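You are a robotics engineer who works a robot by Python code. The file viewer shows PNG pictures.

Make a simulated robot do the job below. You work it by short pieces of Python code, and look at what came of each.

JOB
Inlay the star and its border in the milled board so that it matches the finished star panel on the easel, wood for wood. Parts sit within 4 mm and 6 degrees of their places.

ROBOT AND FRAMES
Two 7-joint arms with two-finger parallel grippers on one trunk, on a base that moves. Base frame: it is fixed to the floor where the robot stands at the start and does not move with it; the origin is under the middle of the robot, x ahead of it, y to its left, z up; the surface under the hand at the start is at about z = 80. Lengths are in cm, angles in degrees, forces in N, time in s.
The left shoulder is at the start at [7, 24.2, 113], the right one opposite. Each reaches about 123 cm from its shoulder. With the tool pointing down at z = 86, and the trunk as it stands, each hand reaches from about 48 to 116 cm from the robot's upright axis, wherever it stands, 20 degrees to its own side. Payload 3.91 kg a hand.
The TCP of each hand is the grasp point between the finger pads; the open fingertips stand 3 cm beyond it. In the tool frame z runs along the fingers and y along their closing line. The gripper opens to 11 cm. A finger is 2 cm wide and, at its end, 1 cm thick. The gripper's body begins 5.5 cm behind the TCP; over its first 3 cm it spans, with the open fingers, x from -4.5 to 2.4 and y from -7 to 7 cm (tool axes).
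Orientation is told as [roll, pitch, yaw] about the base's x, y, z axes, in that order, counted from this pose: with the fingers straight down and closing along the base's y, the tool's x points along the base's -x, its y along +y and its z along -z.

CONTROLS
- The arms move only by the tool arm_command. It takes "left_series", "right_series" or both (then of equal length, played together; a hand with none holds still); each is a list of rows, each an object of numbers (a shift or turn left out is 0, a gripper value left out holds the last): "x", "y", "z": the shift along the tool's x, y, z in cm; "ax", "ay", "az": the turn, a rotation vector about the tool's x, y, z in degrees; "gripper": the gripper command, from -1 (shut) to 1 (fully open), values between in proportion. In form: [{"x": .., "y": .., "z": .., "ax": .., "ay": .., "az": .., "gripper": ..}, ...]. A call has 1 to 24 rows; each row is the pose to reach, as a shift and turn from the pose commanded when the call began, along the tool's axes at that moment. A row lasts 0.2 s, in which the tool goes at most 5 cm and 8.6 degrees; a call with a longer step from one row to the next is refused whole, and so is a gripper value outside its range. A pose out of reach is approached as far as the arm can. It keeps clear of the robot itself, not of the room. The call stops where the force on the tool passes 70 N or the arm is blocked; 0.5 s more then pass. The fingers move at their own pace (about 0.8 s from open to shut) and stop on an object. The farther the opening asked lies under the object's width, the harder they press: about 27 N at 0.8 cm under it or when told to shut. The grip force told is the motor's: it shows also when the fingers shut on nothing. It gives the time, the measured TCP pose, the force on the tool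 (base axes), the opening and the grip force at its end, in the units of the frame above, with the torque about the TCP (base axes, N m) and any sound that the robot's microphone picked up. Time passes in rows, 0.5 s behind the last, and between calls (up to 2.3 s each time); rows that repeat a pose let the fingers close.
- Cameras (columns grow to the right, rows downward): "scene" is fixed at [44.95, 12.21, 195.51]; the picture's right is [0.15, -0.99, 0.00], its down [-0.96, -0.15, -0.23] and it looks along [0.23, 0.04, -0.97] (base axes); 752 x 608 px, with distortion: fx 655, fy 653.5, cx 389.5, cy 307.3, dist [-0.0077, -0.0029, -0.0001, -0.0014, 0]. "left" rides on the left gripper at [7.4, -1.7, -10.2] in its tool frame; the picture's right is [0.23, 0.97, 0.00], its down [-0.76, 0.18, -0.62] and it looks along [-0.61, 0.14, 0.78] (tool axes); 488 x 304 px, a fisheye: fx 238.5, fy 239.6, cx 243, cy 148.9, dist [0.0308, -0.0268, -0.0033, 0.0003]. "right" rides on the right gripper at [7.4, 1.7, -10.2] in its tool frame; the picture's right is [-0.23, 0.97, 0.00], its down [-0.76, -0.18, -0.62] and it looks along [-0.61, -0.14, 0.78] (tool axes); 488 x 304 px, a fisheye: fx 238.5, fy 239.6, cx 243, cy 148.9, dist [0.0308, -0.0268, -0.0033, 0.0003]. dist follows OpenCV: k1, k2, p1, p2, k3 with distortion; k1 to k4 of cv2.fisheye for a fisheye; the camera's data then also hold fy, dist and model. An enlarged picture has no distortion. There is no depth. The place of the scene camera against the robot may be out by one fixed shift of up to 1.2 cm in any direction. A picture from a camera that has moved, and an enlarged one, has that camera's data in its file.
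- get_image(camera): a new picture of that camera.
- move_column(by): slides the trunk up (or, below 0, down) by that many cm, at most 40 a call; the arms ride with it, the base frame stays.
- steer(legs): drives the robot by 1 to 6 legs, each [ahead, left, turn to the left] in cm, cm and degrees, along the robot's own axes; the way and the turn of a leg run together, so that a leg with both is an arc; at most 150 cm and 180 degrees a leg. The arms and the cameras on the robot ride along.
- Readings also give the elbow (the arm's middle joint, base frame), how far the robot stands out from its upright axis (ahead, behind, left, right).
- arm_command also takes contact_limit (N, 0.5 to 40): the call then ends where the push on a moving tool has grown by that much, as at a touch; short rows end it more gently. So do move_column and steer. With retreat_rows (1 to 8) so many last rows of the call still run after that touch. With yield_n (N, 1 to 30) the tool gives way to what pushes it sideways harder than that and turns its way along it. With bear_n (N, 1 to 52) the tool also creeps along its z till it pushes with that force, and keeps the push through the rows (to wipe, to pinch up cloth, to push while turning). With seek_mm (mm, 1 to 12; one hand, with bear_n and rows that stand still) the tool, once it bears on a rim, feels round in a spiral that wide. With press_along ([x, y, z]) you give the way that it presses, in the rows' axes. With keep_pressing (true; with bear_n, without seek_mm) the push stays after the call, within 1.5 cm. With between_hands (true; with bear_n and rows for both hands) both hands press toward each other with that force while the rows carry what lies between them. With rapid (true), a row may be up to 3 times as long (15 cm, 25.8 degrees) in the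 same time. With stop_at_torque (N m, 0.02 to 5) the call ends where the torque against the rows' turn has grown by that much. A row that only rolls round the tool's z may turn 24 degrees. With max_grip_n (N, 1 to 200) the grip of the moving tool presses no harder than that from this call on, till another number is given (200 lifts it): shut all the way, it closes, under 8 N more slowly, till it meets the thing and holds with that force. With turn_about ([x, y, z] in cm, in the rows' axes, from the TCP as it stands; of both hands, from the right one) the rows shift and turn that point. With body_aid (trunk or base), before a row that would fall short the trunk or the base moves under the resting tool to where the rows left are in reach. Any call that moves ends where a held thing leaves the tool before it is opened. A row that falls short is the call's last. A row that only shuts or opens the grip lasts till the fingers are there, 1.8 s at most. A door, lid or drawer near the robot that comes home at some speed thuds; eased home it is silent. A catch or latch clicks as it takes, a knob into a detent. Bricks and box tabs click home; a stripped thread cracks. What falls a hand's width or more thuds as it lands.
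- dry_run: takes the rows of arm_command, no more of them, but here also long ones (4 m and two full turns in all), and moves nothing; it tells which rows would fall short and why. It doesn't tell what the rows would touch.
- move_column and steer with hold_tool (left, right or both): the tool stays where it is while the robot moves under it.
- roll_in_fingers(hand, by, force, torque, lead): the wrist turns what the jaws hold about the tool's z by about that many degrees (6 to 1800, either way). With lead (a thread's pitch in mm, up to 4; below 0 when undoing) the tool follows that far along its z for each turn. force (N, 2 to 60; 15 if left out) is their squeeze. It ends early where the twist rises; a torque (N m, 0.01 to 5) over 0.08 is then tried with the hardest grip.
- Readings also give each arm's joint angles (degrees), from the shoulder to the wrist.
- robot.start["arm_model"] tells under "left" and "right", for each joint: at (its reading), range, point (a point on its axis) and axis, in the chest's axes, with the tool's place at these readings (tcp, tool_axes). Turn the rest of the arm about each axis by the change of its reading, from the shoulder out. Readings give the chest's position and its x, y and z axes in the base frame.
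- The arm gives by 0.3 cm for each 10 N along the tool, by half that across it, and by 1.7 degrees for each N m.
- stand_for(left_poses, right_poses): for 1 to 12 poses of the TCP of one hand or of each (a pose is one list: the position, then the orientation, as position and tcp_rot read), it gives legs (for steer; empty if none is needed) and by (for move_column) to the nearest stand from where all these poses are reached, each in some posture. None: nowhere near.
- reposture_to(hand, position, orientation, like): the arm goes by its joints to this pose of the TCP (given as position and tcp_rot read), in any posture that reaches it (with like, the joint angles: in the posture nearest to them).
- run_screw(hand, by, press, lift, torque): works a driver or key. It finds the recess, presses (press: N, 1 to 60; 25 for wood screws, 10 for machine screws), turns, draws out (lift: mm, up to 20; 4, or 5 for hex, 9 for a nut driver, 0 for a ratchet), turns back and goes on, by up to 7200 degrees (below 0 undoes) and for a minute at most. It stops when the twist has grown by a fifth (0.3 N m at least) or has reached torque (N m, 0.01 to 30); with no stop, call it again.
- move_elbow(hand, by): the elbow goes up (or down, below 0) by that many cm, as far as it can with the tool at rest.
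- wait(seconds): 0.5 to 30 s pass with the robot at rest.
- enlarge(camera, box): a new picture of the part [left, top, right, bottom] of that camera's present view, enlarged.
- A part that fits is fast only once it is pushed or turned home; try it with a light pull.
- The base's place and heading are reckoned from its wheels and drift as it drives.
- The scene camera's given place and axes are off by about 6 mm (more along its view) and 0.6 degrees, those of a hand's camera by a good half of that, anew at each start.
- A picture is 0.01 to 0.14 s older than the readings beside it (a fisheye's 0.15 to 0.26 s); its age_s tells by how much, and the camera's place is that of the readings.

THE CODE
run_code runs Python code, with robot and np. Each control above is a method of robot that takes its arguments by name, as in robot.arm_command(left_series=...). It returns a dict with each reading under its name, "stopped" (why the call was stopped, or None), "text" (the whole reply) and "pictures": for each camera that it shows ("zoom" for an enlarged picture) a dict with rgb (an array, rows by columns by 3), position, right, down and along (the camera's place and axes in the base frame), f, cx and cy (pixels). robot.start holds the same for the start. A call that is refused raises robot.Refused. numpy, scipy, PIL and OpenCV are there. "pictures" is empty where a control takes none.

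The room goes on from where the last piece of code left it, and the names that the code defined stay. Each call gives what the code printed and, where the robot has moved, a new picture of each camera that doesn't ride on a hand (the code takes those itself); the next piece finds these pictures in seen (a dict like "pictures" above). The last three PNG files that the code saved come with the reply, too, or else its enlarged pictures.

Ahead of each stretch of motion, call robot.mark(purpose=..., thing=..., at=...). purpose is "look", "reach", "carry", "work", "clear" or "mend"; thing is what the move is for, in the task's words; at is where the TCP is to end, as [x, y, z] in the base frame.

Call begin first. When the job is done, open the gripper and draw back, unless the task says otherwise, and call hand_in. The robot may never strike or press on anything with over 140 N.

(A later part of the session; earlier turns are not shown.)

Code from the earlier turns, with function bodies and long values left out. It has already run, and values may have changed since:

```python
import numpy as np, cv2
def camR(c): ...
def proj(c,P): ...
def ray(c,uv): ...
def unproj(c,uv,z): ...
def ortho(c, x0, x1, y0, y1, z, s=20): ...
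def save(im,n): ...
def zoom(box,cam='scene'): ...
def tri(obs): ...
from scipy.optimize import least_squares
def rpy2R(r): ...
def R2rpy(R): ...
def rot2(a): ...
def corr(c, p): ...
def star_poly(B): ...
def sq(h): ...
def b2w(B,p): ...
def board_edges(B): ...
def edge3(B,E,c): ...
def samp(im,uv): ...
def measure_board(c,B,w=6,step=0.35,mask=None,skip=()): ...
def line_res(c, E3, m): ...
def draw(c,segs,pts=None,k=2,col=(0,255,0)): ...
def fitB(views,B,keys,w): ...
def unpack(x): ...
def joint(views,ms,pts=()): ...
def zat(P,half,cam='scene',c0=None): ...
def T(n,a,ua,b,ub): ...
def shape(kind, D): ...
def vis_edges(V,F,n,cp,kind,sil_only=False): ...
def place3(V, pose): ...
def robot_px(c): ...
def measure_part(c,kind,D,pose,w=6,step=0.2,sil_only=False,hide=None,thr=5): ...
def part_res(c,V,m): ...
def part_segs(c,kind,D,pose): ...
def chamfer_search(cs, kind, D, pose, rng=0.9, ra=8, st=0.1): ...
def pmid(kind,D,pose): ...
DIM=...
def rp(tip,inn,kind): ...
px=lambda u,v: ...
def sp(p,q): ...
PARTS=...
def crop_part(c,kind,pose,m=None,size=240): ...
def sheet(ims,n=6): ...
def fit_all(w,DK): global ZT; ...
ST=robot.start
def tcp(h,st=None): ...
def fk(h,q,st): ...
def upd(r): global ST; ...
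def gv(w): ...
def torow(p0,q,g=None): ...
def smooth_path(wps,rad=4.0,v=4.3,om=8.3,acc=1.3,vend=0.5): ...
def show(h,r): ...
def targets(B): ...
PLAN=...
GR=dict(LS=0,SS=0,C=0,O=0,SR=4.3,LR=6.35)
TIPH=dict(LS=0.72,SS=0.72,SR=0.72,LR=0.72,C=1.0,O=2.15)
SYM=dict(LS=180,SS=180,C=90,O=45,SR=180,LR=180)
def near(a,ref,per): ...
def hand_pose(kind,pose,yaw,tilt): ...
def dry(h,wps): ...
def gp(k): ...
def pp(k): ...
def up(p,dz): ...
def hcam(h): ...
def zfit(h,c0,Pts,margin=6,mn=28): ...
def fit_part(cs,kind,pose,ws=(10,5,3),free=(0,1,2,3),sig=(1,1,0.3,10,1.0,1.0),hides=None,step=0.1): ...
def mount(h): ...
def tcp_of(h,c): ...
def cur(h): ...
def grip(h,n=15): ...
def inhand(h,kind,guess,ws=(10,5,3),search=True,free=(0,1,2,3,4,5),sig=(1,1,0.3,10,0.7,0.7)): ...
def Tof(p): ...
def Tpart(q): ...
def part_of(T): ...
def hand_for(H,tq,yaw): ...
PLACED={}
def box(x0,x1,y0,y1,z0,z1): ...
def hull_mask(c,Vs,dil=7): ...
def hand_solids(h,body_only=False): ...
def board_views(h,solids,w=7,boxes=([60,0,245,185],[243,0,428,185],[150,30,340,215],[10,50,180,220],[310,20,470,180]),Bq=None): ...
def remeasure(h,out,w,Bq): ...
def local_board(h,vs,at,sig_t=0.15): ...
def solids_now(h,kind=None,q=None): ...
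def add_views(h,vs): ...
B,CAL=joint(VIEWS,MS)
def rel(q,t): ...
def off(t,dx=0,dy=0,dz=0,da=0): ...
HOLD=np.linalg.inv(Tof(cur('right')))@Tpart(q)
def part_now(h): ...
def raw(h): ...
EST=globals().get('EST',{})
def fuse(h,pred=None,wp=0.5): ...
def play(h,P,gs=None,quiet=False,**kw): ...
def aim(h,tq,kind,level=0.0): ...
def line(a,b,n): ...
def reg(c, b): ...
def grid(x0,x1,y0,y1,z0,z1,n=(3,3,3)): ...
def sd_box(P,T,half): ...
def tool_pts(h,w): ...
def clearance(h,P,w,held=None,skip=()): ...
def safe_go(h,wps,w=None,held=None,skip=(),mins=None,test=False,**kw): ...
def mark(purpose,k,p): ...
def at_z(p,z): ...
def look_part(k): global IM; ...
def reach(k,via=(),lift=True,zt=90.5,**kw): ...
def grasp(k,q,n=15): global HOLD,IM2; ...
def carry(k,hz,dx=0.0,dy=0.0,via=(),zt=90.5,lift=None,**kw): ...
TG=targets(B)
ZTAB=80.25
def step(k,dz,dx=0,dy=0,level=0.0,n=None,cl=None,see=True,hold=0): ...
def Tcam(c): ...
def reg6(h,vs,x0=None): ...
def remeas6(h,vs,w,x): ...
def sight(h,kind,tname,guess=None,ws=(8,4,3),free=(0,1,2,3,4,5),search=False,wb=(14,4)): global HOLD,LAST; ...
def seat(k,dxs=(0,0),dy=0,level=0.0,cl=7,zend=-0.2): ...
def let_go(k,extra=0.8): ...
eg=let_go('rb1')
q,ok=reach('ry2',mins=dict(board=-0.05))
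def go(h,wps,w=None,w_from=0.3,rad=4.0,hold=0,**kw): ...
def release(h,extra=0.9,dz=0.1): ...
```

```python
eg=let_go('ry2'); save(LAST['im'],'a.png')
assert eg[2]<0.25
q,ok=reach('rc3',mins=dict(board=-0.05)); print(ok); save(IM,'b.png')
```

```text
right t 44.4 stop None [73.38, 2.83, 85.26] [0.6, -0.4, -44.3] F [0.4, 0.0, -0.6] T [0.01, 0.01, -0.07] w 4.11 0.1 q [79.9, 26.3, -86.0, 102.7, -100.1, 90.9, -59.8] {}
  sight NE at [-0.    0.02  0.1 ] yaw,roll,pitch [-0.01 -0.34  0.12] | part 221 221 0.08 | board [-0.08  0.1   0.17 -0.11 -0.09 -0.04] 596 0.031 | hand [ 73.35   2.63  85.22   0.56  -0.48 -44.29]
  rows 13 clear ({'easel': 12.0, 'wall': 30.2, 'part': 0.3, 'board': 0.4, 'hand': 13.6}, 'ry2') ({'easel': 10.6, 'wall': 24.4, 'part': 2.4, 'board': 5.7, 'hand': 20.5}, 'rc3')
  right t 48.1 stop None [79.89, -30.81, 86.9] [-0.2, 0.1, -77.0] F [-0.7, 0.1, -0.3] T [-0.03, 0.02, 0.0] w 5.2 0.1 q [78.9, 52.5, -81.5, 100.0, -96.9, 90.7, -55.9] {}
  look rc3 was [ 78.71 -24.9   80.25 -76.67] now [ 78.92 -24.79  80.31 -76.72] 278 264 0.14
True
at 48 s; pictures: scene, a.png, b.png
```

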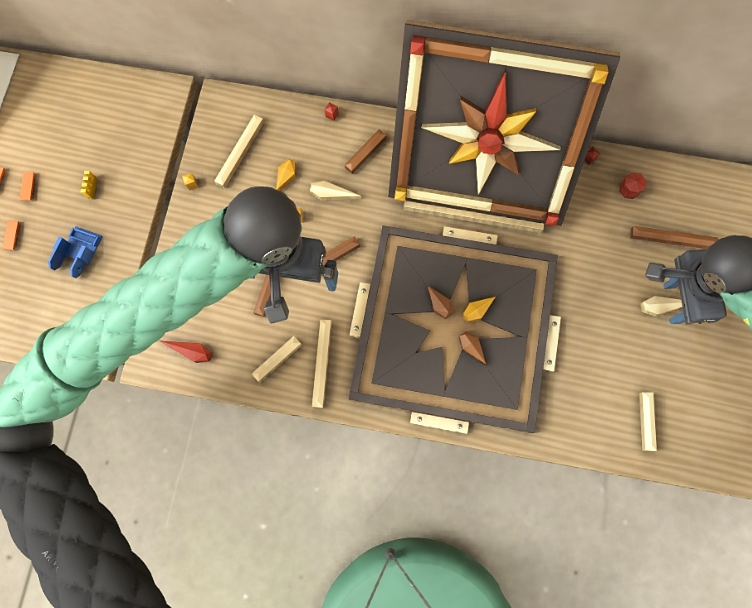

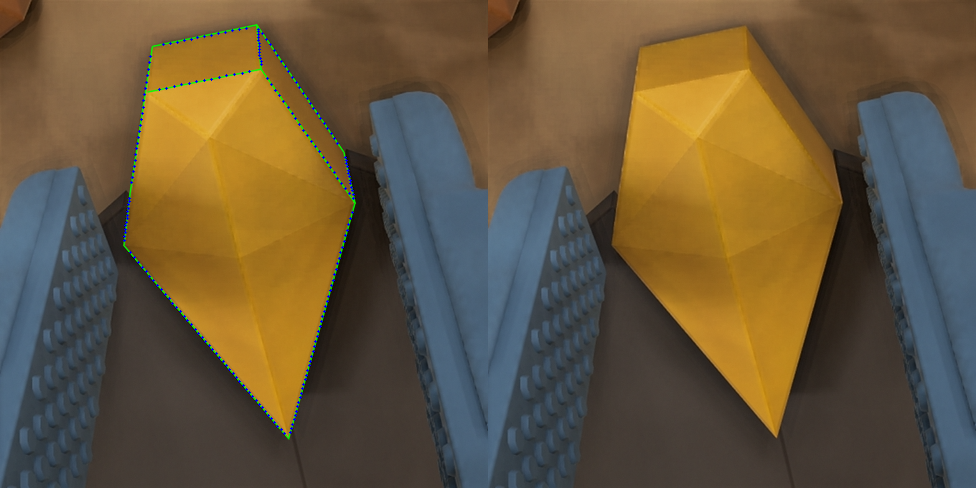

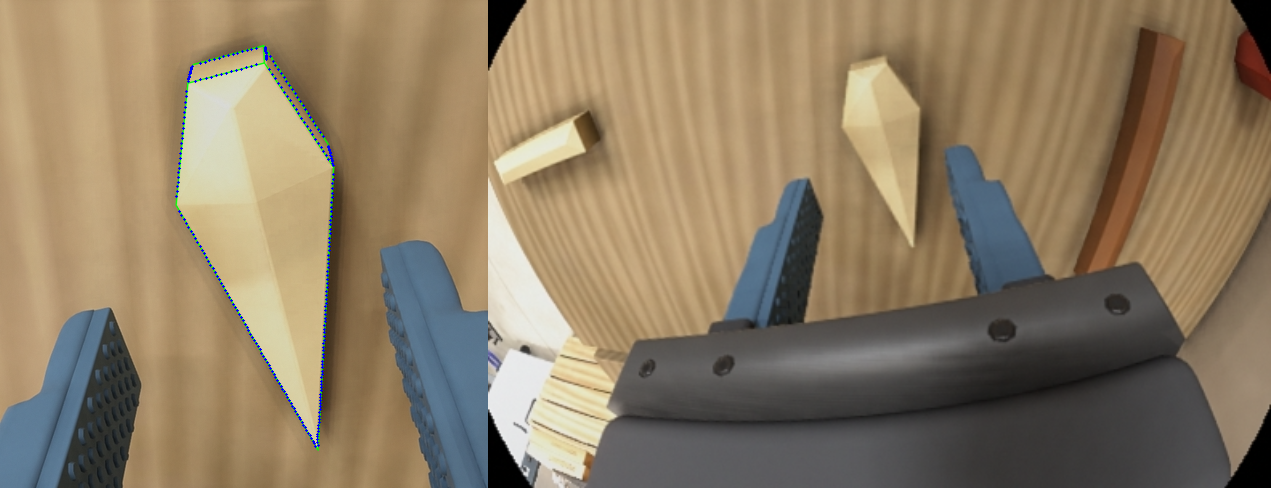

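```python
def scene_reg():
    vs=[]; sol=hand_solids('left')+hand_solids('right')+[place3(shape(PARTS[k][0],DIM)[0],p) for k,p in PLACED.items()]
    for bx in([365,215,490,316],[445,225,570,326],[340,320,465,421],[435,340,560,441],[385,255,535,400]):
        z=zoom(bx); vs.append([z,hull_mask(corr(z,CAL['scene']),sol,7),None])
    x=globals().get('XS',np.zeros(6))
    for w in(8,3):
        vs=remeas6('scene',vs,w,x); cs=[corr(v[0],CAL['scene']) for v in vs]; E3=edge3(B,board_edges(B),cs[0])[0]
        def f(x):
            r=np.concatenate([line_res(corr(c,x),E3,v[2])*3000 for c,v in zip(cs,vs)]); return np.r_[np.sign(r)*np.sqrt(np.log1p(r**2)),x/np.array([.4,.4,.4,.1,.1,.3])]
        s=least_squares(f,x); x=s.x
    print('scene reg',x.round(2),len(s.fun),np.median(abs(s.fun)).round(2)); return x
XS=scene_reg()
def scam(z): return corr(corr(z,CAL['scene']),XS)
def check(ks):
    ims=[]
    for k in ks:
        kind=PARTS[k][0]; tg=TG[PLAN[k][1]]; z=zat(pmid(kind,DIM,tg),52); c=scam(z); p=np.array(PLACED[k],float); p[2]=tg[2]+0.03
        q,m,info=fit_part([c],kind,p,ws=(5,3,2),free=(0,1,3)); e=rel(q,tg); e[3]-=SYM[kind]*round(e[3]/SYM[kind])
        g=rel(np.r_[(Tpart(q)@[GR[kind],0,0,1])[:3],q[3:]],off(tg,dx=GR[kind]))
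        print(k,PLAN[k][1],g[:2].round(2),e[3].round(2),info['n'],info['inl'],info['med']); ims.append(crop_part(c,kind,q,size=300))
    return sheet(ims,min(5,len(ims)))
save(check(list(PLACED)),'c.png')
grasp('rc3',q); save(IM2,'a.png')
```

```text
scene reg [-0.04 -0.02  0.22  0.02 -0.02  0.  ] 1564 0.07
rb2 NW [-0.03  0.06] -0.6 259 242 0.43
rb1 SE [ 0.05 -0.01] 0.41 242 231 0.16
ry2 NE [0.02 0.02] 0.08 219 219 0.12
  grasp [ 80.38 -30.97  84.18   0.     0.   -76.72] from [ 79.84 -30.95  87.06  -0.29  -0.01 -77.08]
  right t 49.1 stop None [80.59, -31.0, 84.17] [0.1, 0.2, -76.5] F [0.1, -0.2, 0.1] T [-0.02, 0.01, -0.01] w 5.2 0.0 q [78.0, 52.0, -83.1, 98.9, -98.1, 88.0, -56.8] {}
  right t 51.0 stop None [80.48, -30.84, 84.11] [0.0, 0.2, -76.5] F [-0.3, 0.5, 0.1] T [-0.04, 0.0, -0.02] w 2.91 13.5 q [77.9, 52.0, -83.0, 98.9, -98.1, 88.0, -56.9] {}
  held [ 79.21 -24.91  80.36 -77.26   0.     0.  ] 253 241 0.16 grip pt in tool [-0.11  0.07  3.87] cur [ 80.51 -31.02  84.23   0.12   0.   -76.53]
at 51 s; pictures: scene, c.png, a.png
```

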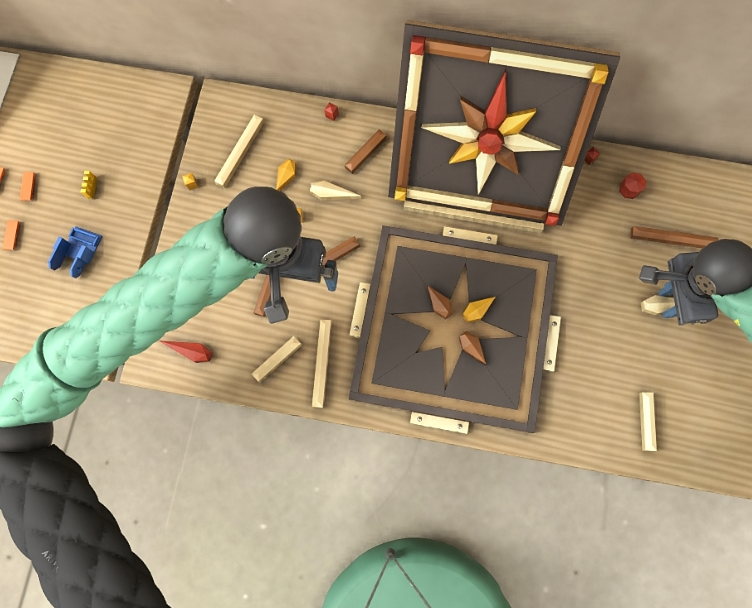

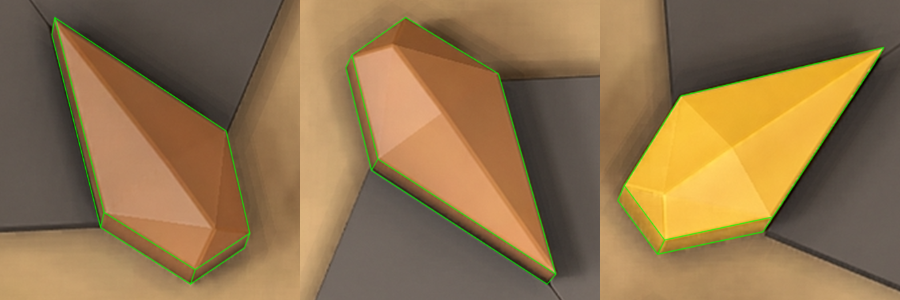

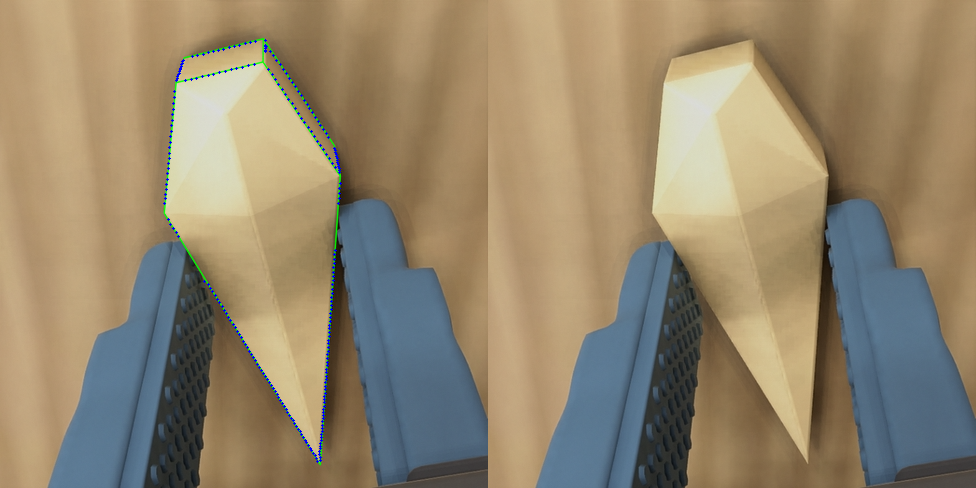

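```python
e=carry('rc3',2.05,dx=-0.08,hold=2); save(LAST['im'],'b.png')
```

```text
target [ 70.28  -0.44  85.19   0.12   0.   -90.34]
  rows 13 clear ({'easel': 16.5, 'wall': 24.2, 'part': 8.4, 'board': 10.5, 'hand': 40.0}, 'lb2') ({'easel': 13.7, 'wall': 26.6, 'part': 0.5, 'board': 1.6, 'hand': 15.8}, 'rb1')
  right t 54.8 stop None [70.41, -0.31, 86.97] [0.4, 0.3, -90.5] F [-0.5, 0.7, 0.1] T [-0.01, 0.01, 0.01] w 2.91 13.3 q [79.0, 30.5, -83.5, 108.5, -99.5, 93.3, -12.4] {}
  sight E at [0.04 0.02 1.77] yaw,roll,pitch [-0.19  0.13  0.55] | part 264 253 0.11 | board [-0.15 -0.07  0.07 -0.03 -0.12 -0.01] 700 0.033 | hand [ 70.29  -0.59  86.97   0.28   0.21 -90.47]
at 55 s; pictures: scene, b.png
```

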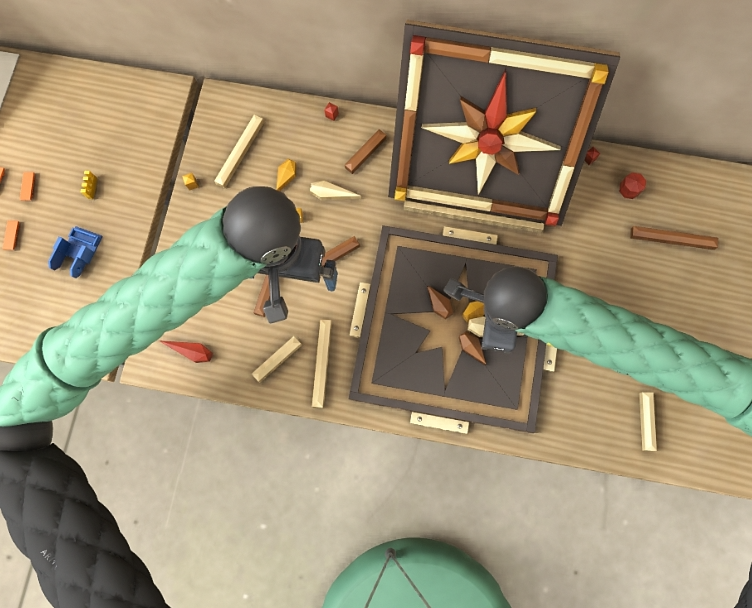

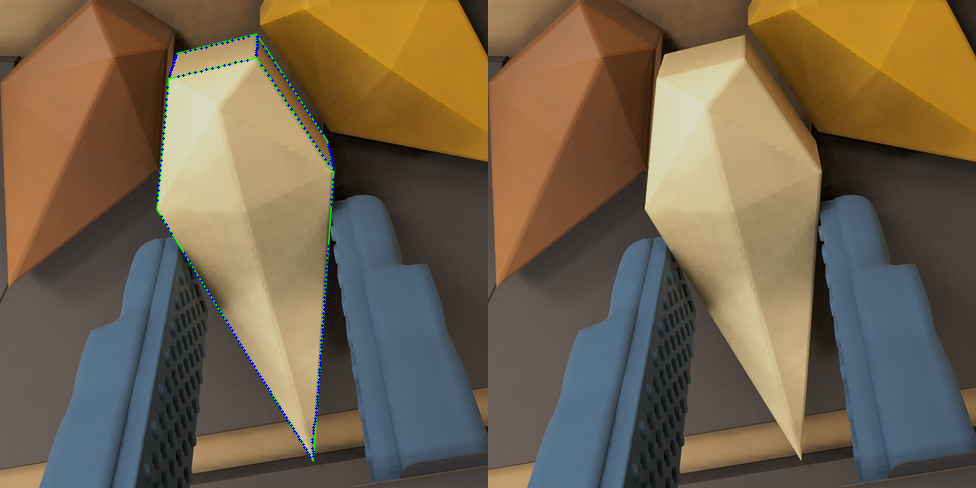

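```python
def seat(k,dxs=(0,0),dy=0,level=0.0,cl=6,zend=-0.15,z1=None,da=0):
    h=PLAN[k][0]; kind=PARTS[k][0]; tg=TG[PLAN[k][1]]; a=EST[h].copy()
    z0=LAST['eg'][2]; z1=z1 if z1 is not None else max(min(z0,0.76),z0-0.1)
    A=lambda dx,dz:aim(h,off(tg,dx=dx,dy=dy,dz=dz,da=da),kind,level)
    t1=A(dxs[0],z1); t2=A(dxs[0],0.3); t3=A(dxs[1],0.14); t4=A(dxs[1],zend)
    print('  seat',(t1-a).round(2))
    P=[t1]+list(line(t1,t2,max(2,int(np.ceil((t1[2]-t2[2])/0.22)))))+[t3]+list(line(t3,t4,2))+[t4]
    r=play(h,P,contact_limit=cl); sight(h,kind,PLAN[k][1],ws=(6,3)); return r
r=seat('rc3',dxs=(-0.08,0.0)); save(LAST['im'],'a.png')
```

```text
seat [-0.02  0.12 -0.1   0.    0.    0.19]
  right t 57.4 stop None [70.58, -0.34, 85.29] [0.4, 0.3, -90.5] F [-0.8, 0.9, 3.8] T [0.06, 0.11, 0.01] w 2.91 12.7 q [78.0, 30.4, -84.1, 108.2, -100.7, 92.3, -12.6] {}
  sight E at [0.07 0.02 0.09] yaw,roll,pitch [-0.15 -0.04  0.34] | part 259 242 0.1 | board [-0.25  0.06  0.19 -0.06 -0.14  0.01] 574 0.035 | hand [ 70.3   -0.62  85.28   0.26   0.23 -90.45]
at 57 s; pictures: scene, a.png
```

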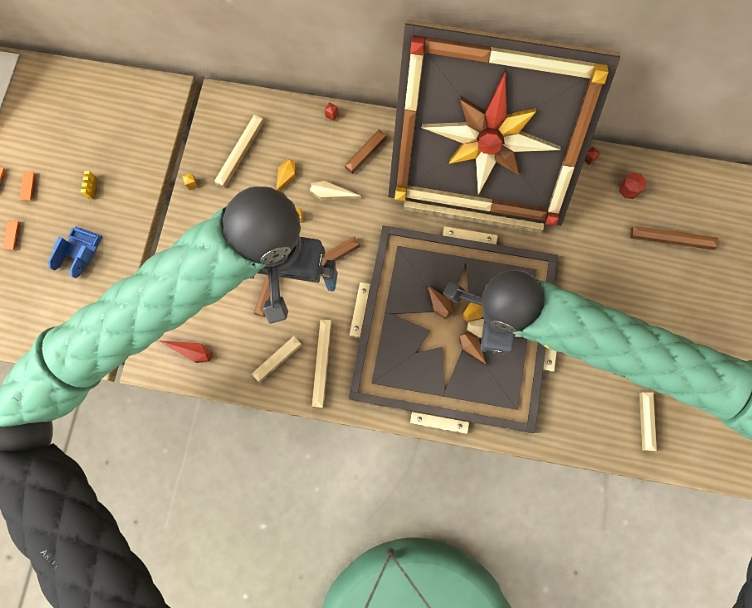

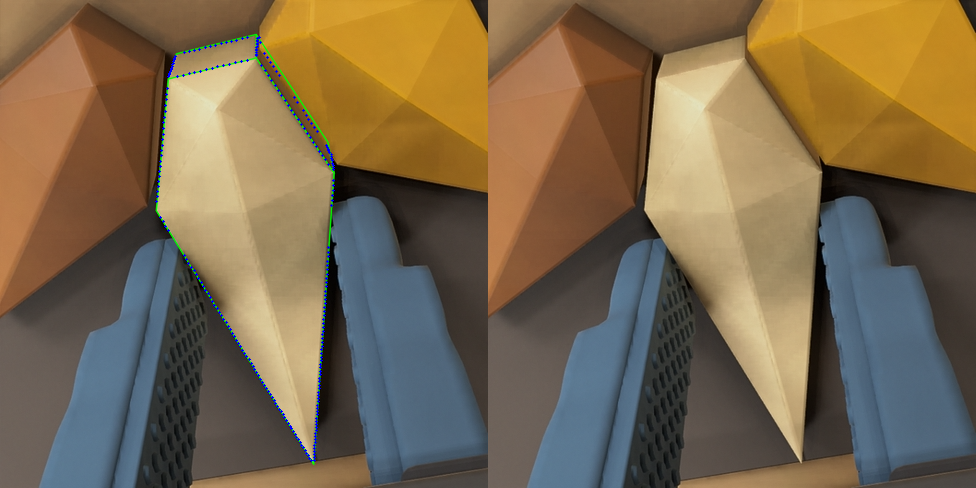

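```python
eg=let_go('rc3',0.7); save(LAST['im'],'a.png')
assert eg[2]<0.25
q,ok=reach('lb2',mins=dict(board=-0.05,part=0.1)); print(ok); save(IM,'b.png')
```

```text
right t 58.6 stop None [70.59, -0.31, 85.29] [0.2, -0.1, -90.5] F [0.3, 0.1, -0.2] T [-0.01, 0.01, -0.01] w 3.61 0.1 q [78.1, 30.3, -84.3, 108.1, -100.7, 92.7, -12.5] {}
  sight E at [0.08 0.03 0.1 ] yaw,roll,pitch [-0.12 -0.23  0.28] | part 278 253 0.11 | board [-0.06  0.08  0.15  0.02 -0.07  0.03] 568 0.03 | hand [ 70.31  -0.66  85.33   0.26  -0.24 -90.44]
  rows 14 clear ({'easel': 9.8, 'wall': 27.6, 'part': 0.3, 'board': 0.5, 'hand': 16.4}, 'rc3') ({'easel': 8.7, 'wall': 11.9, 'part': 2.4, 'board': 5.7, 'hand': 26.8}, 'lb2')
  right t 61.9 stop None [93.31, -31.15, 86.88] [0.0, 0.5, -89.3] F [-0.1, -0.3, 0.2] T [-0.02, 0.01, 0.0] w 4.21 0.1 q [80.9, 41.5, -81.4, 77.5, -97.2, 90.3, -55.2] {}
  look lb2 was [ 93.06 -31.54  80.25 -89.43] now [ 93.47 -31.48  80.25 -89.38] 493 483 0.14
True
at 62 s; pictures: scene, a.png, b.png
```

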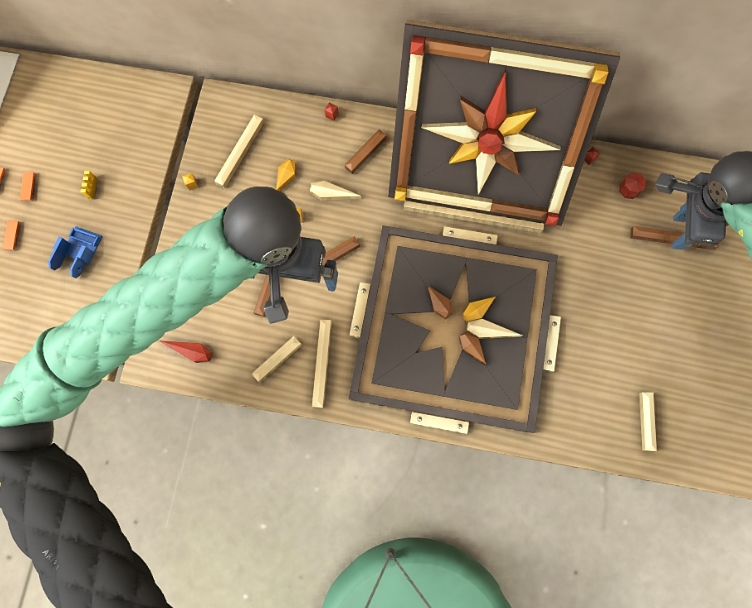

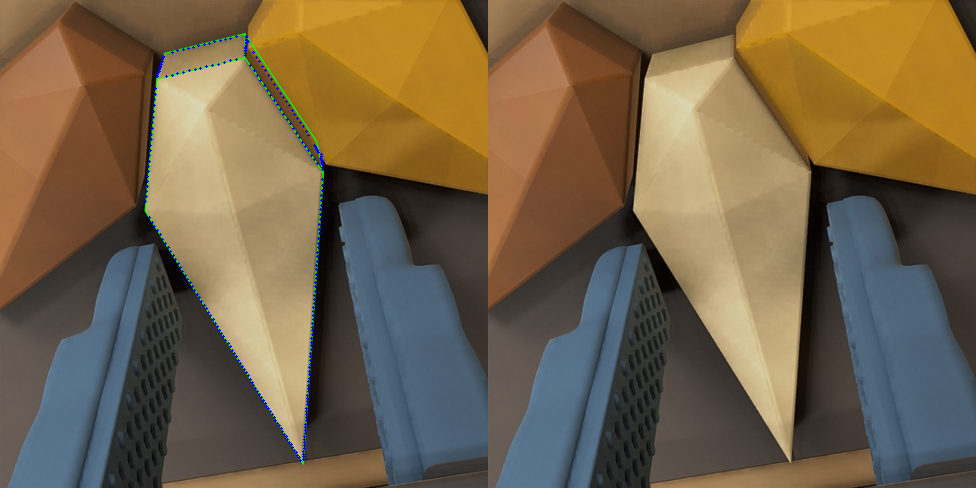

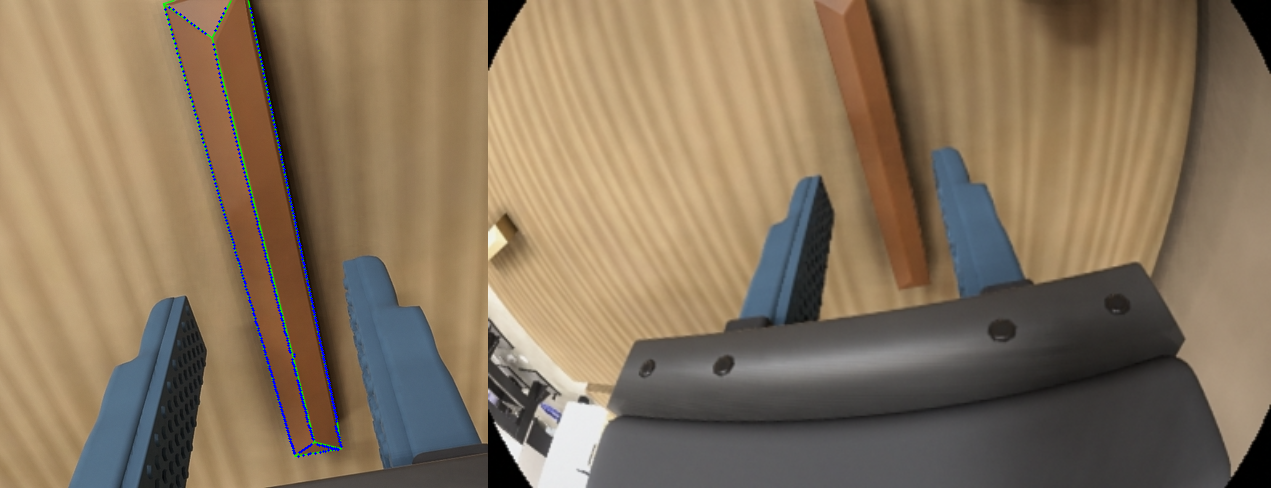

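```python
XOFF=dict(LS=1.0)
def grasp(k,q,n=15,tip=None):
    global HOLD,IM2
    h=PLAN[k][0]; kind=PARTS[k][0]; c=cur(h); dz=EST[h][2]-c[2]
    q=q[:4].copy(); q[2]=0.6*q[2]+0.4*(ZTAB-dz); EST[h]=c.copy()
    g=hand_pose(kind,q,PLAN[k][2],PLAN[k][4]); g[:2]+=rot2(g[5])@[-XOFF.get(kind,0),0]; print('  grasp',g.round(2),'from',c.round(2))
    P=smooth_path([c,g],acc=1.0); r=play(h,P[:-2].tolist()+[g] if len(P)>3 else P)
    assert not r['stopped'] and abs(r[h+'_contact_force'][2])<6
    r=grip(h,n); fuse(h,EST[h].copy(),0.6)
    q2,info,z,IM2=inhand(h,kind,np.r_[q[:3]+cur(h)[:3]-g[:3],q[3]],free=(0,1,2,3))
    HOLD=np.linalg.inv(Tof(cur(h)))@Tpart(q2); gpt=HOLD@[GR[kind],0,0,1]
    print('  held',q2.round(2),info['n'],info['inl'],info['med'],'grip pt in tool',gpt[:3].round(2),'cur',cur(h).round(2))
    assert info['inl']>0.5*info['n']
    return q2
def inhand(h,kind,guess,ws=(10,5,3),search=True,free=(0,1,2,3,4,5),sig=(1,1,0.15,10,0.7,0.7)):
    c0=hcam(h); z=zfit(h,c0,place3(shape(kind,DIM)[0],guess),8); cc=corr(z,CAL[h]); hm=hull_mask(cc,hand_solids(h,True),9)
    q=np.array(guess,float)
    if search: q=chamfer_search([cc],kind,DIM,q,rng=0.35,ra=3 if kind not in('LS','SS') else 1.5,st=0.05)
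    q,m,info=fit_part([cc],kind,q,ws=ws,free=free,sig=sig,hides=[hm])
    return q,info,z,np.hstack([draw(cc,part_segs(cc,kind,DIM,q),m[0],k=1),z['rgb']])
def strip_T(k,lead,dx=0,dy=0,dz=0,da=0,yaw=None):
    # target of a strip in axes whose +x points to the hand camera's side; lead: that end is so many degrees low
    tg=TG[PLAN[k][1]].copy(); tg[3]=near(tg[3],PLAN[k][3]+180,180); t=off(tg,dx,dy,dz,da); return np.r_[t,0,lead]
def canon():
    global HOLD
    if HOLD[0,0]<0: HOLD=HOLD@np.diag([-1.,-1,1,1])
def strip_state(k):
    h=PLAN[k][0]; canon(); qq=part_of(Tof(EST[h])@HOLD); tg=strip_T(k,0); l=DIM['L'+PARTS[k][0]]/2
    ends=[rel(np.r_[(Tpart(qq)@[s*l,0,0,1])[:3],qq[3:]],off(tg,dx=s*l))[:3] for s in(1,-1)]
    print('  strip: camera end',ends[0].round(3),'other end',ends[1].round(3),'yaw,roll,pitch',rel(qq,tg)[3:].round(2)); return qq,ends
def carry_strip(k,hz,dx=0.0,lead=1.4,via=(),zt=90.5,lift=None,**kw):
    h=PLAN[k][0]; kind=PARTS[k][0]; canon(); a=EST[h].copy(); t=hand_for(HOLD,strip_T(k,lead,dx=dx),PLAN[k][3]); mark('carry',k,t); print('  target',t.round(2))
    r=safe_go(h,[at_z(a,max(zt,a[2]+4.5)) if lift is None else lift]+list(via)+[at_z(t,max(zt,t[2]+hz+3)),up(t,hz)],held=k,hold=2,**kw)
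    if kw.get('test'): return r
    assert not r['stopped']
    sight(h,kind,PLAN[k][1]); return strip_state(k)
grasp('lb2',q); save(IM2,'a.png')
carry_strip('lb2',1.3); save(LAST['im'],'b.png')
```

```text
grasp [ 93.46 -30.48  84.07   0.     0.   -89.38] from [ 93.31 -31.27  86.83  -0.06   0.34 -89.34]
  right t 62.9 stop None [93.27, -30.25, 84.0] [0.2, -0.1, -89.4] F [0.5, -0.5, 0.3] T [0.01, 0.02, -0.01] w 4.21 0.0 q [79.5, 40.7, -82.1, 77.3, -98.4, 88.8, -54.6] {}
  right t 64.4 stop None [93.47, -30.45, 83.95] [0.0, -0.2, -89.4] F [0.0, -0.3, 0.0] T [0.01, 0.03, 0.01] w 1.85 13.2 q [79.5, 40.7, -82.1, 77.2, -98.6, 88.8, -54.7] {}
  held [ 93.42 -31.69  80.17 -89.3    0.     0.  ] 317 285 0.23 grip pt in tool [-1.14  0.07  3.84] cur [ 93.32 -30.53  84.01   0.17  -0.34 -89.28]
  target [  76.43   -8.01   85.13    0.17   -1.74 -181.04]
  rows 16 clear ({'easel': 7.9, 'wall': 11.6, 'part': 5.4, 'board': 9.9, 'hand': 46.0}, 'O') ({'easel': 4.8, 'wall': 14.7, 'part': 0.6, 'board': 0.6, 'hand': 27.9}, 'rc3')
  right t 68.1 stop None [76.5, -7.94, 86.58] [0.2, -1.8, 179.3] F [-0.5, 0.0, -1.2] T [0.03, 0.04, -0.01] w 1.83 13.2 q [77.5, 34.8, -80.5, 102.2, -98.4, 94.9, 67.0] {}
  sight right_l at [-0.33  0.17  1.04] yaw,roll,pitch [ 0.13 -0.81  1.9 ] | part 329 272 0.31 | board [-0.2   0.06  0.18 -0.03 -0.15 -0.01] 474 0.049 | hand [  76.14   -7.86   86.47    0.08   -1.92 -180.73]
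  strip: camera end [-0.337  0.184  0.786] other end [-0.328  0.149  1.296] yaw,roll,pitch [ 0.13 -0.81  1.9 ]
at 68 s; pictures: scene, a.png, b.png
```

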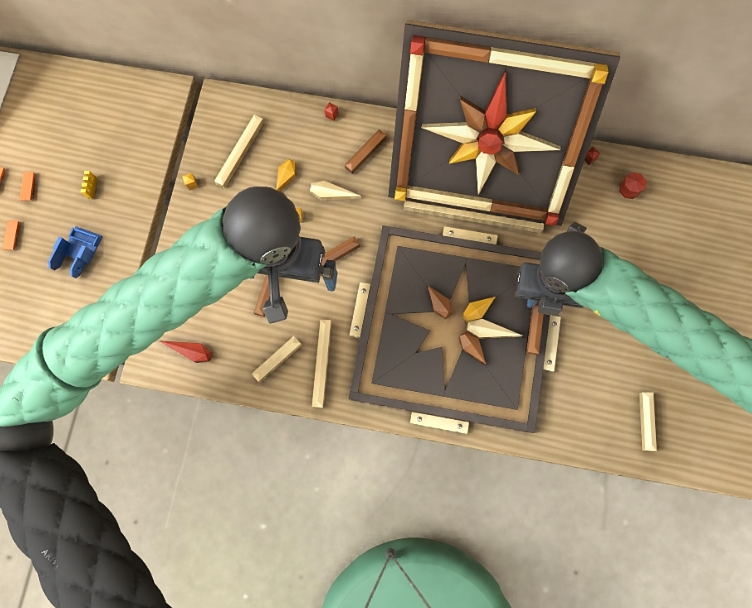

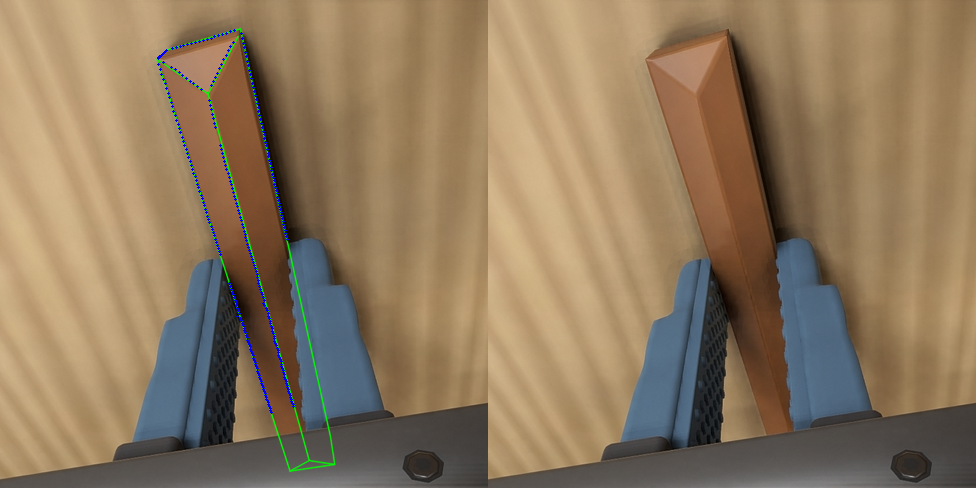

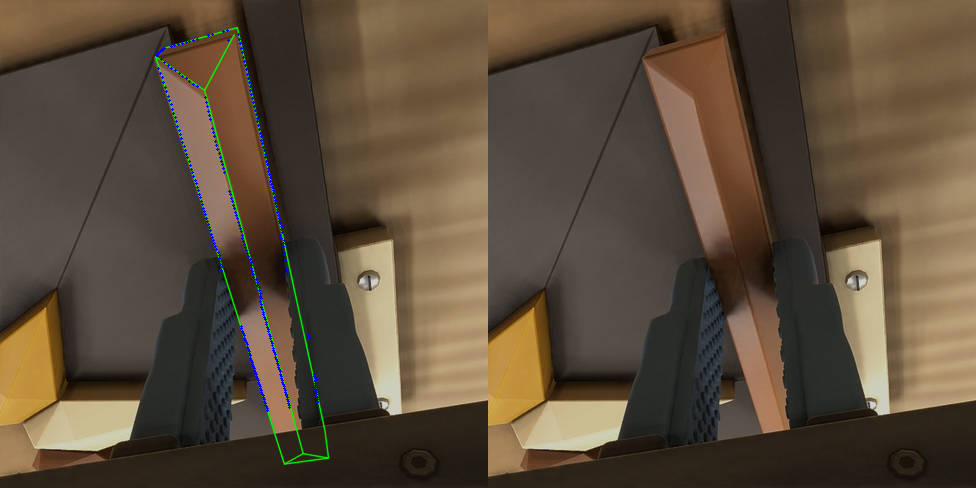

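```python
def finger_solids(h):
    T=Tof(cur(h)); w=ST[h+'_gripper_width']/2+0.02
    return [V@T[:3,:3].T+T[:3,3] for s in(-1,1) for V in [box(-0.9,1.25,s*w,s*(w+1.1),-5.5,3.05)]]
def pad_roll(h,q):
    T=Tof(cur(h)); q=np.r_[q[:4],0,q[5] if len(q)>5 else 0]; y=T[:3,1]; s=np.sign(Tpart(q)[:3,1]@y); q[4]=np.degrees(np.arcsin(s*y[2])); return q
def inhand(h,kind,guess,ws=(10,5,3),search=True,free=(0,1,2,3,4,5),sig=(1,1,0.15,10,0.7,0.7)):
    c0=hcam(h); z=zfit(h,c0,place3(shape(kind,DIM)[0],guess),8); cc=corr(z,CAL[h]); hm=hull_mask(cc,hand_solids(h,True),9)
    T=Tof(cur(h)); w=ST[h+'_gripper_width']/2; s=-1 if h=='left' else 1
    hm|=hull_mask(cc,[box(-0.9,1.25,s*(w+0.02),s*(w+1.1),-5.5,3.05)@T[:3,:3].T+T[:3,3]],5)
    q=np.array(guess,float)
    if kind in('LS','SS') and 4 in free and ST[h+'_gripper_force']>3: q=pad_roll(h,q); free=tuple(i for i in free if i!=4)
    if search: q=chamfer_search([cc],kind,DIM,q,rng=0.35,ra=3 if kind not in('LS','SS') else 1.5,st=0.05)
    q,m,info=fit_part([cc],kind,q,ws=ws,free=free,sig=sig,hides=[hm])
    return q,info,z,np.hstack([draw(cc,part_segs(cc,kind,DIM,q),m[0],k=1),z['rgb']])
sight('right','LS','right_l'); qq,ends=strip_state('lb2')
c0=hcam('right'); z=zfit('right',c0,(Tpart(LAST['q'])@np.array([[s*6.9,0,1.4,1] for s in(1,-1)]).T).T[:,:3][[np.argmax([((Tpart(LAST['q'])@[s*6.9,0,1.4,1])[:3]-cur('right')[:3])@Tof(cur('right'))[:3,0] for s in(1,-1)])]],4,34)
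cc=corr(z,CAL['right']); cr=corr(cc,LAST['x'])
im=draw(cc,part_segs(cc,'LS',DIM,LAST['q']),k=2); im2=draw(dict(cr,rgb=im,f=cr['f']*2,cx=cr['cx']*2+.5,cy=cr['cy']*2+.5),edge3(B,board_edges(B),cr)[0],k=1,col=(255,0,0))
save(np.hstack([im2,cv2.resize(z['rgb'],None,fx=2,fy=2,interpolation=cv2.INTER_CUBIC)[:,150:800]]),'a.png')
```

```text
sight right_l at [-0.33  0.18  1.07] yaw,roll,pitch [ 0.08 -0.08  1.73] | part 281 236 0.3 | board [-0.2   0.05  0.18 -0.03 -0.15 -0.01] 471 0.047 | hand [  76.14   -7.86   86.47    0.08   -1.92 -180.73]
  strip: camera end [-0.332  0.186  0.842] other end [-0.325  0.165  1.304] yaw,roll,pitch [ 0.08 -0.08  1.73]
at 68 s; pictures: a.png
```

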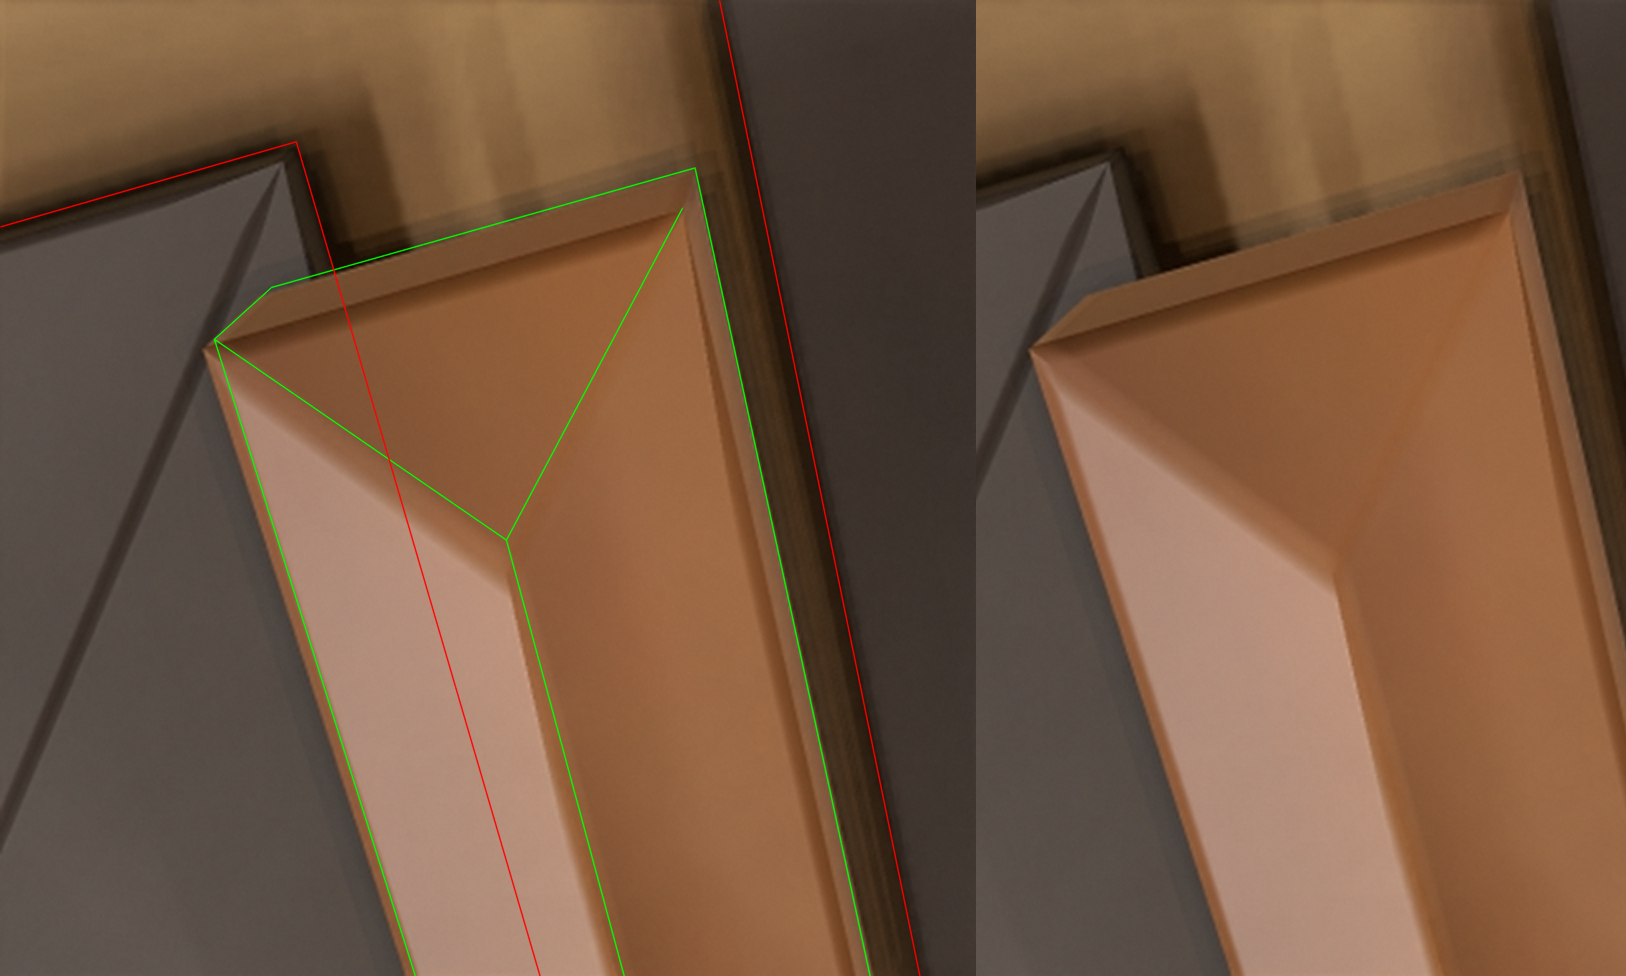

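```python
s3=open('lib3.py').read().replace("g=np.linalg.norm(pr[:,2:]-pr[:,:-2],axis=-1)","pr=pr@FEAT; g=np.linalg.norm(pr[:,2:]-pr[:,:-2],axis=-1)").replace("1.0 if sil else 0.6","1.0 if sil else 0.3")
open('lib3.py','w').write(s3); exec(s3)
F_RGB=np.eye(3); F_BR=np.array([[1.3,0,0],[0,0.5,0],[-0.65,-0.38,0]]); FEAT=F_RGB
def setfeat(k):
    global FEAT
    FEAT=F_BR if k[:2] in('lb','sb','rb','cr','rr','O') else F_RGB
def inhand(h,kind,guess,ws=(10,5,3),search=True,free=(0,1,2,3,4,5),sig=(1,1,0.15,10,0.7,0.7)):
    c0=hcam(h); V0=shape(kind,DIM)[0]; z=zfit(h,c0,place3(V0,guess),8); cc=corr(z,CAL[h])
    T=Tof(cur(h)); w=ST[h+'_gripper_width']/2; s=-1 if h=='left' else 1
    def hide(c): return hull_mask(c,hand_solids(h,True),9)|hull_mask(c,[box(-0.9,1.25,s*(w+0.02),s*(w+1.1),-5.5,3.05)@T[:3,:3].T+T[:3,3]],5)
    q=np.array(guess,float)
    if kind in('LS','SS') and 4 in free and ST[h+'_gripper_force']>3: q=pad_roll(h,q); free=tuple(i for i in free if i!=4)
    if search: q=chamfer_search([cc],kind,DIM,q,rng=0.35,ra=3 if kind not in('LS','SS') else 1.5,st=0.05)
    q,m,info=fit_part([cc],kind,q,ws=ws,free=free,sig=sig,hides=[hide(cc)]); im=np.hstack([draw(cc,part_segs(cc,kind,DIM,q),m[0],k=1),z['rgb']])
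    if kind in('LS','SS','LR'):
        V=place3(V0,q); n=4 if kind!='LR' else 5; P=np.concatenate([np.linspace(V[n+i],V[n+(i+1)%n],40) for i in range(n)]); uv=proj(corr(c0,CAL[h]),P); uv=uv[(uv[:,1]>0)&(uv[:,1]<190)]
        v0,v1=max(0,uv[:,1].min()-7),uv[:,1].max()+5; nt=int(np.ceil((v1-v0)/72)); cs=[]
        for a in np.linspace(v0,v1-80,nt):
            a=max(a,0); u=uv[(uv[:,1]>a)&(uv[:,1]<a+80),0]; uc=(u.max()+u.min())/2
            cs.append(corr(zoom([round(uc-40),round(a),round(uc+40),round(a+80)],h),CAL[h]))
        q,m,info=fit_part(cs,kind,q,ws=(6,4),free=free,sig=sig,hides=[hide(c) for c in cs])
        im=np.hstack([draw(c,part_segs(c,kind,DIM,q),mm,k=1) for c,mm in zip(cs,m)])
    return q,info,z,im
setfeat('lb2'); sight('right','LS','right_l'); qq,ends=strip_state('lb2'); print((HOLD@np.array([[7,0,0,1],[0,0,0,1],[-7,0,0,1]]).T).T.round(3)); save(LAST['im'],'a.png')
```

```text
sight right_l at [-0.3   0.12  1.39] yaw,roll,pitch [ 0.35 -0.08  1.59] | part 257 255 0.07 | board [-0.2   0.06  0.18 -0.03 -0.15 -0.01] 471 0.047 | hand [  76.14   -7.87   86.47    0.08   -1.92 -180.73]
  strip: camera end [-0.307  0.168  1.175] other end [-0.3    0.075  1.602] yaw,roll,pitch [ 0.35 -0.08  1.59]
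[[ 5.87   0.091  3.757  1.   ]
 [-1.129  0.093  3.797  1.   ]
 [-8.129  0.095  3.838  1.   ]]
at 68 s; pictures: a.png
```

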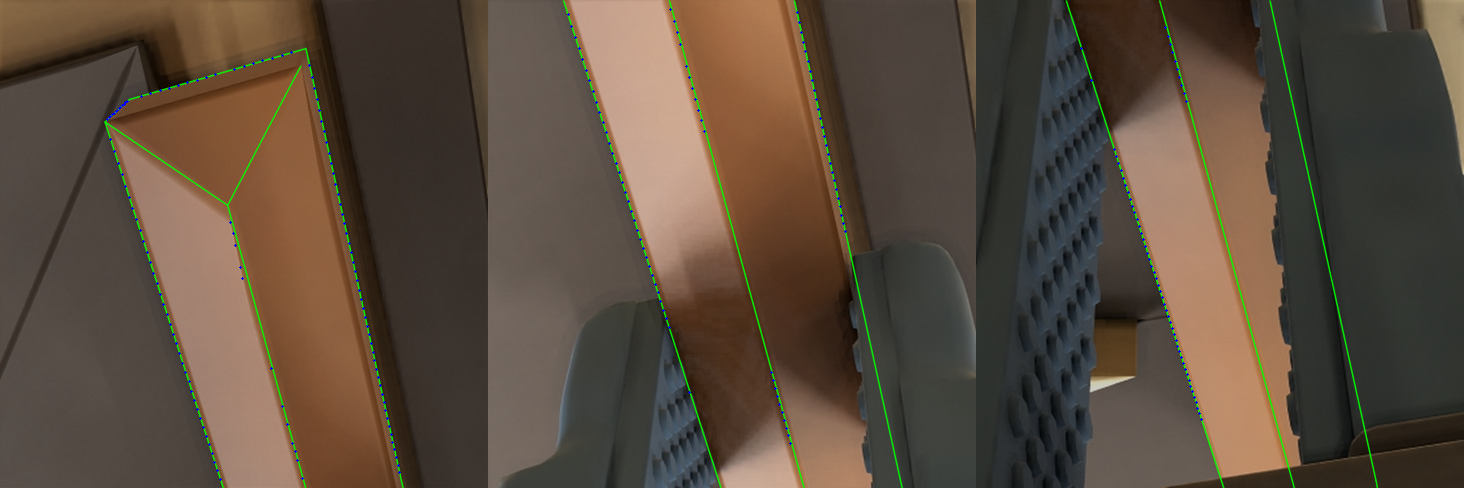

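```python
def strip_aim(k,zlow,dx=0,dy=0,turn=True,lead=None):
    # hand pose for the strip with its camera end centred in the groove at height zlow
    h=PLAN[k][0]; canon(); qq=part_of(Tof(EST[h])@HOLD); l=DIM['L'+PARTS[k][0]]/2; tg=strip_T(k,0,dx=dx,dy=dy)
    t6=np.r_[tg[:3],tg[3] if turn else near(qq[3],tg[3],360),qq[4],qq[5] if lead is None else lead]
    e=(Tpart(t6)@[l,0,0,1])[:3]; want=off(tg,dx=l,dz=zlow)[:3]; t6[:3]+=want-e
    return hand_for(HOLD,t6,EST[h][5])
def strip_step(k,zlow,dx=0,turn=True,cl=5):
    h=PLAN[k][0]; a=EST[h].copy(); t=strip_aim(k,zlow,dx=dx,turn=turn); print('  step',(t-a).round(2))
    n=max(2,int(np.ceil(abs(t[2]-a[2])/0.3))); P=np.array([t]*n); P[:,2]=a[2]+(np.arange(n)+0.4)/(n-0.6)*(t[2]-a[2])
    r=play(h,list(P)+[t],contact_limit=cl); sight(h,PARTS[k][0],PLAN[k][1],ws=(6,3)); return strip_state(k)
qq,ends=strip_step('lb2',0.78)
```

```text
step [ 0.3  -0.13 -0.4   0.    0.   -0.35]
  right t 68.9 stop None [76.7, -7.98, 86.1] [0.2, -1.8, 178.8] F [0.3, -0.1, 0.0] T [0.01, -0.02, 0.0] w 1.83 13.0 q [77.3, 34.7, -80.6, 101.7, -98.6, 94.8, 67.1] {}
  sight right_l at [0.01 0.05 1.15] yaw,roll,pitch [-0.14 -0.16  1.69] | part 261 259 0.05 | board [-0.16  0.19  0.05 -0.04 -0.13  0.09] 464 0.043 | hand [  76.46   -7.95   86.23    0.16   -2.02 -181.22]
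  strip: camera end [0.01  0.033 0.926] other end [0.017 0.071 1.38 ] yaw,roll,pitch [-0.14 -0.16  1.69]
at 69 s; pictures: scene, 399_zoom.png, 400_zoom.png, 401_zoom.png
```

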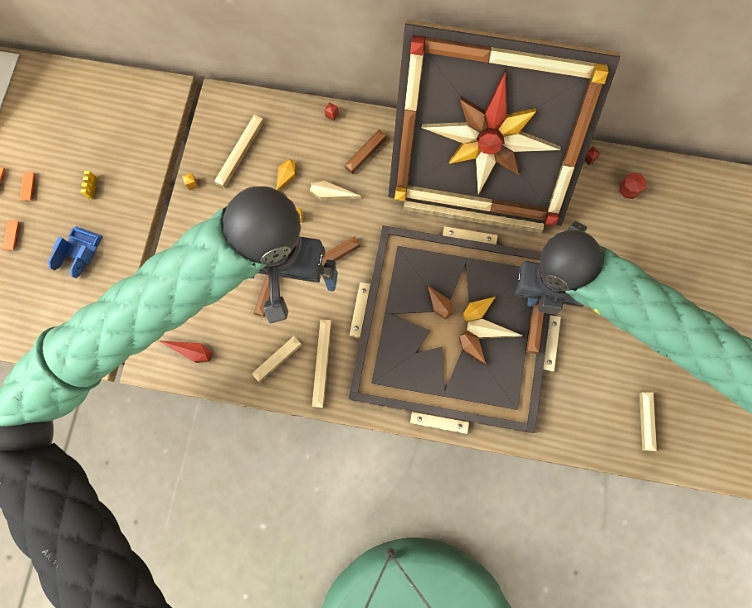

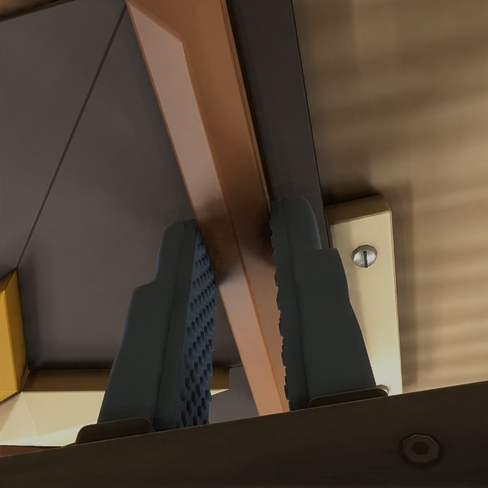

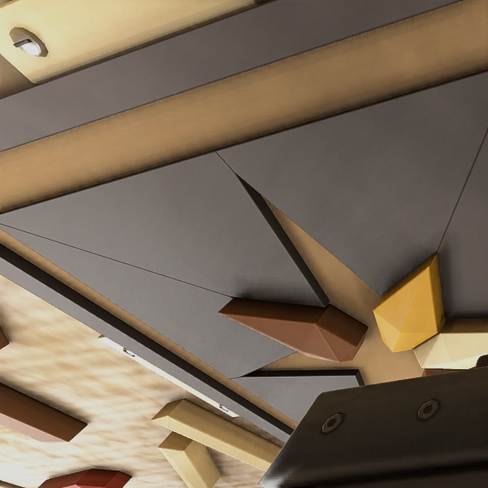

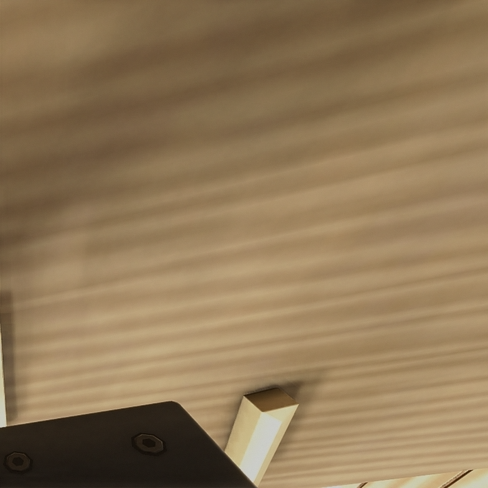

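```python
r=upd(robot.wait(seconds=0.5)); sight('right','LS','right_l',ws=(6,3)); qq,ends=strip_state('lb2'); save(LAST['im'],'a.png')
```

```text
sight right_l at [-0.01  0.05  1.05] yaw,roll,pitch [-0.12 -0.17  1.64] | part 263 261 0.05 | board [-0.16  0.14  0.14  0.   -0.11  0.08] 460 0.043 | hand [  76.43   -7.95   86.13    0.17   -1.99 -181.19]
  strip: camera end [-0.015  0.033  0.829] other end [-0.008  0.066  1.269] yaw,roll,pitch [-0.12 -0.17  1.64]
at 69 s; pictures: scene, a.png
```

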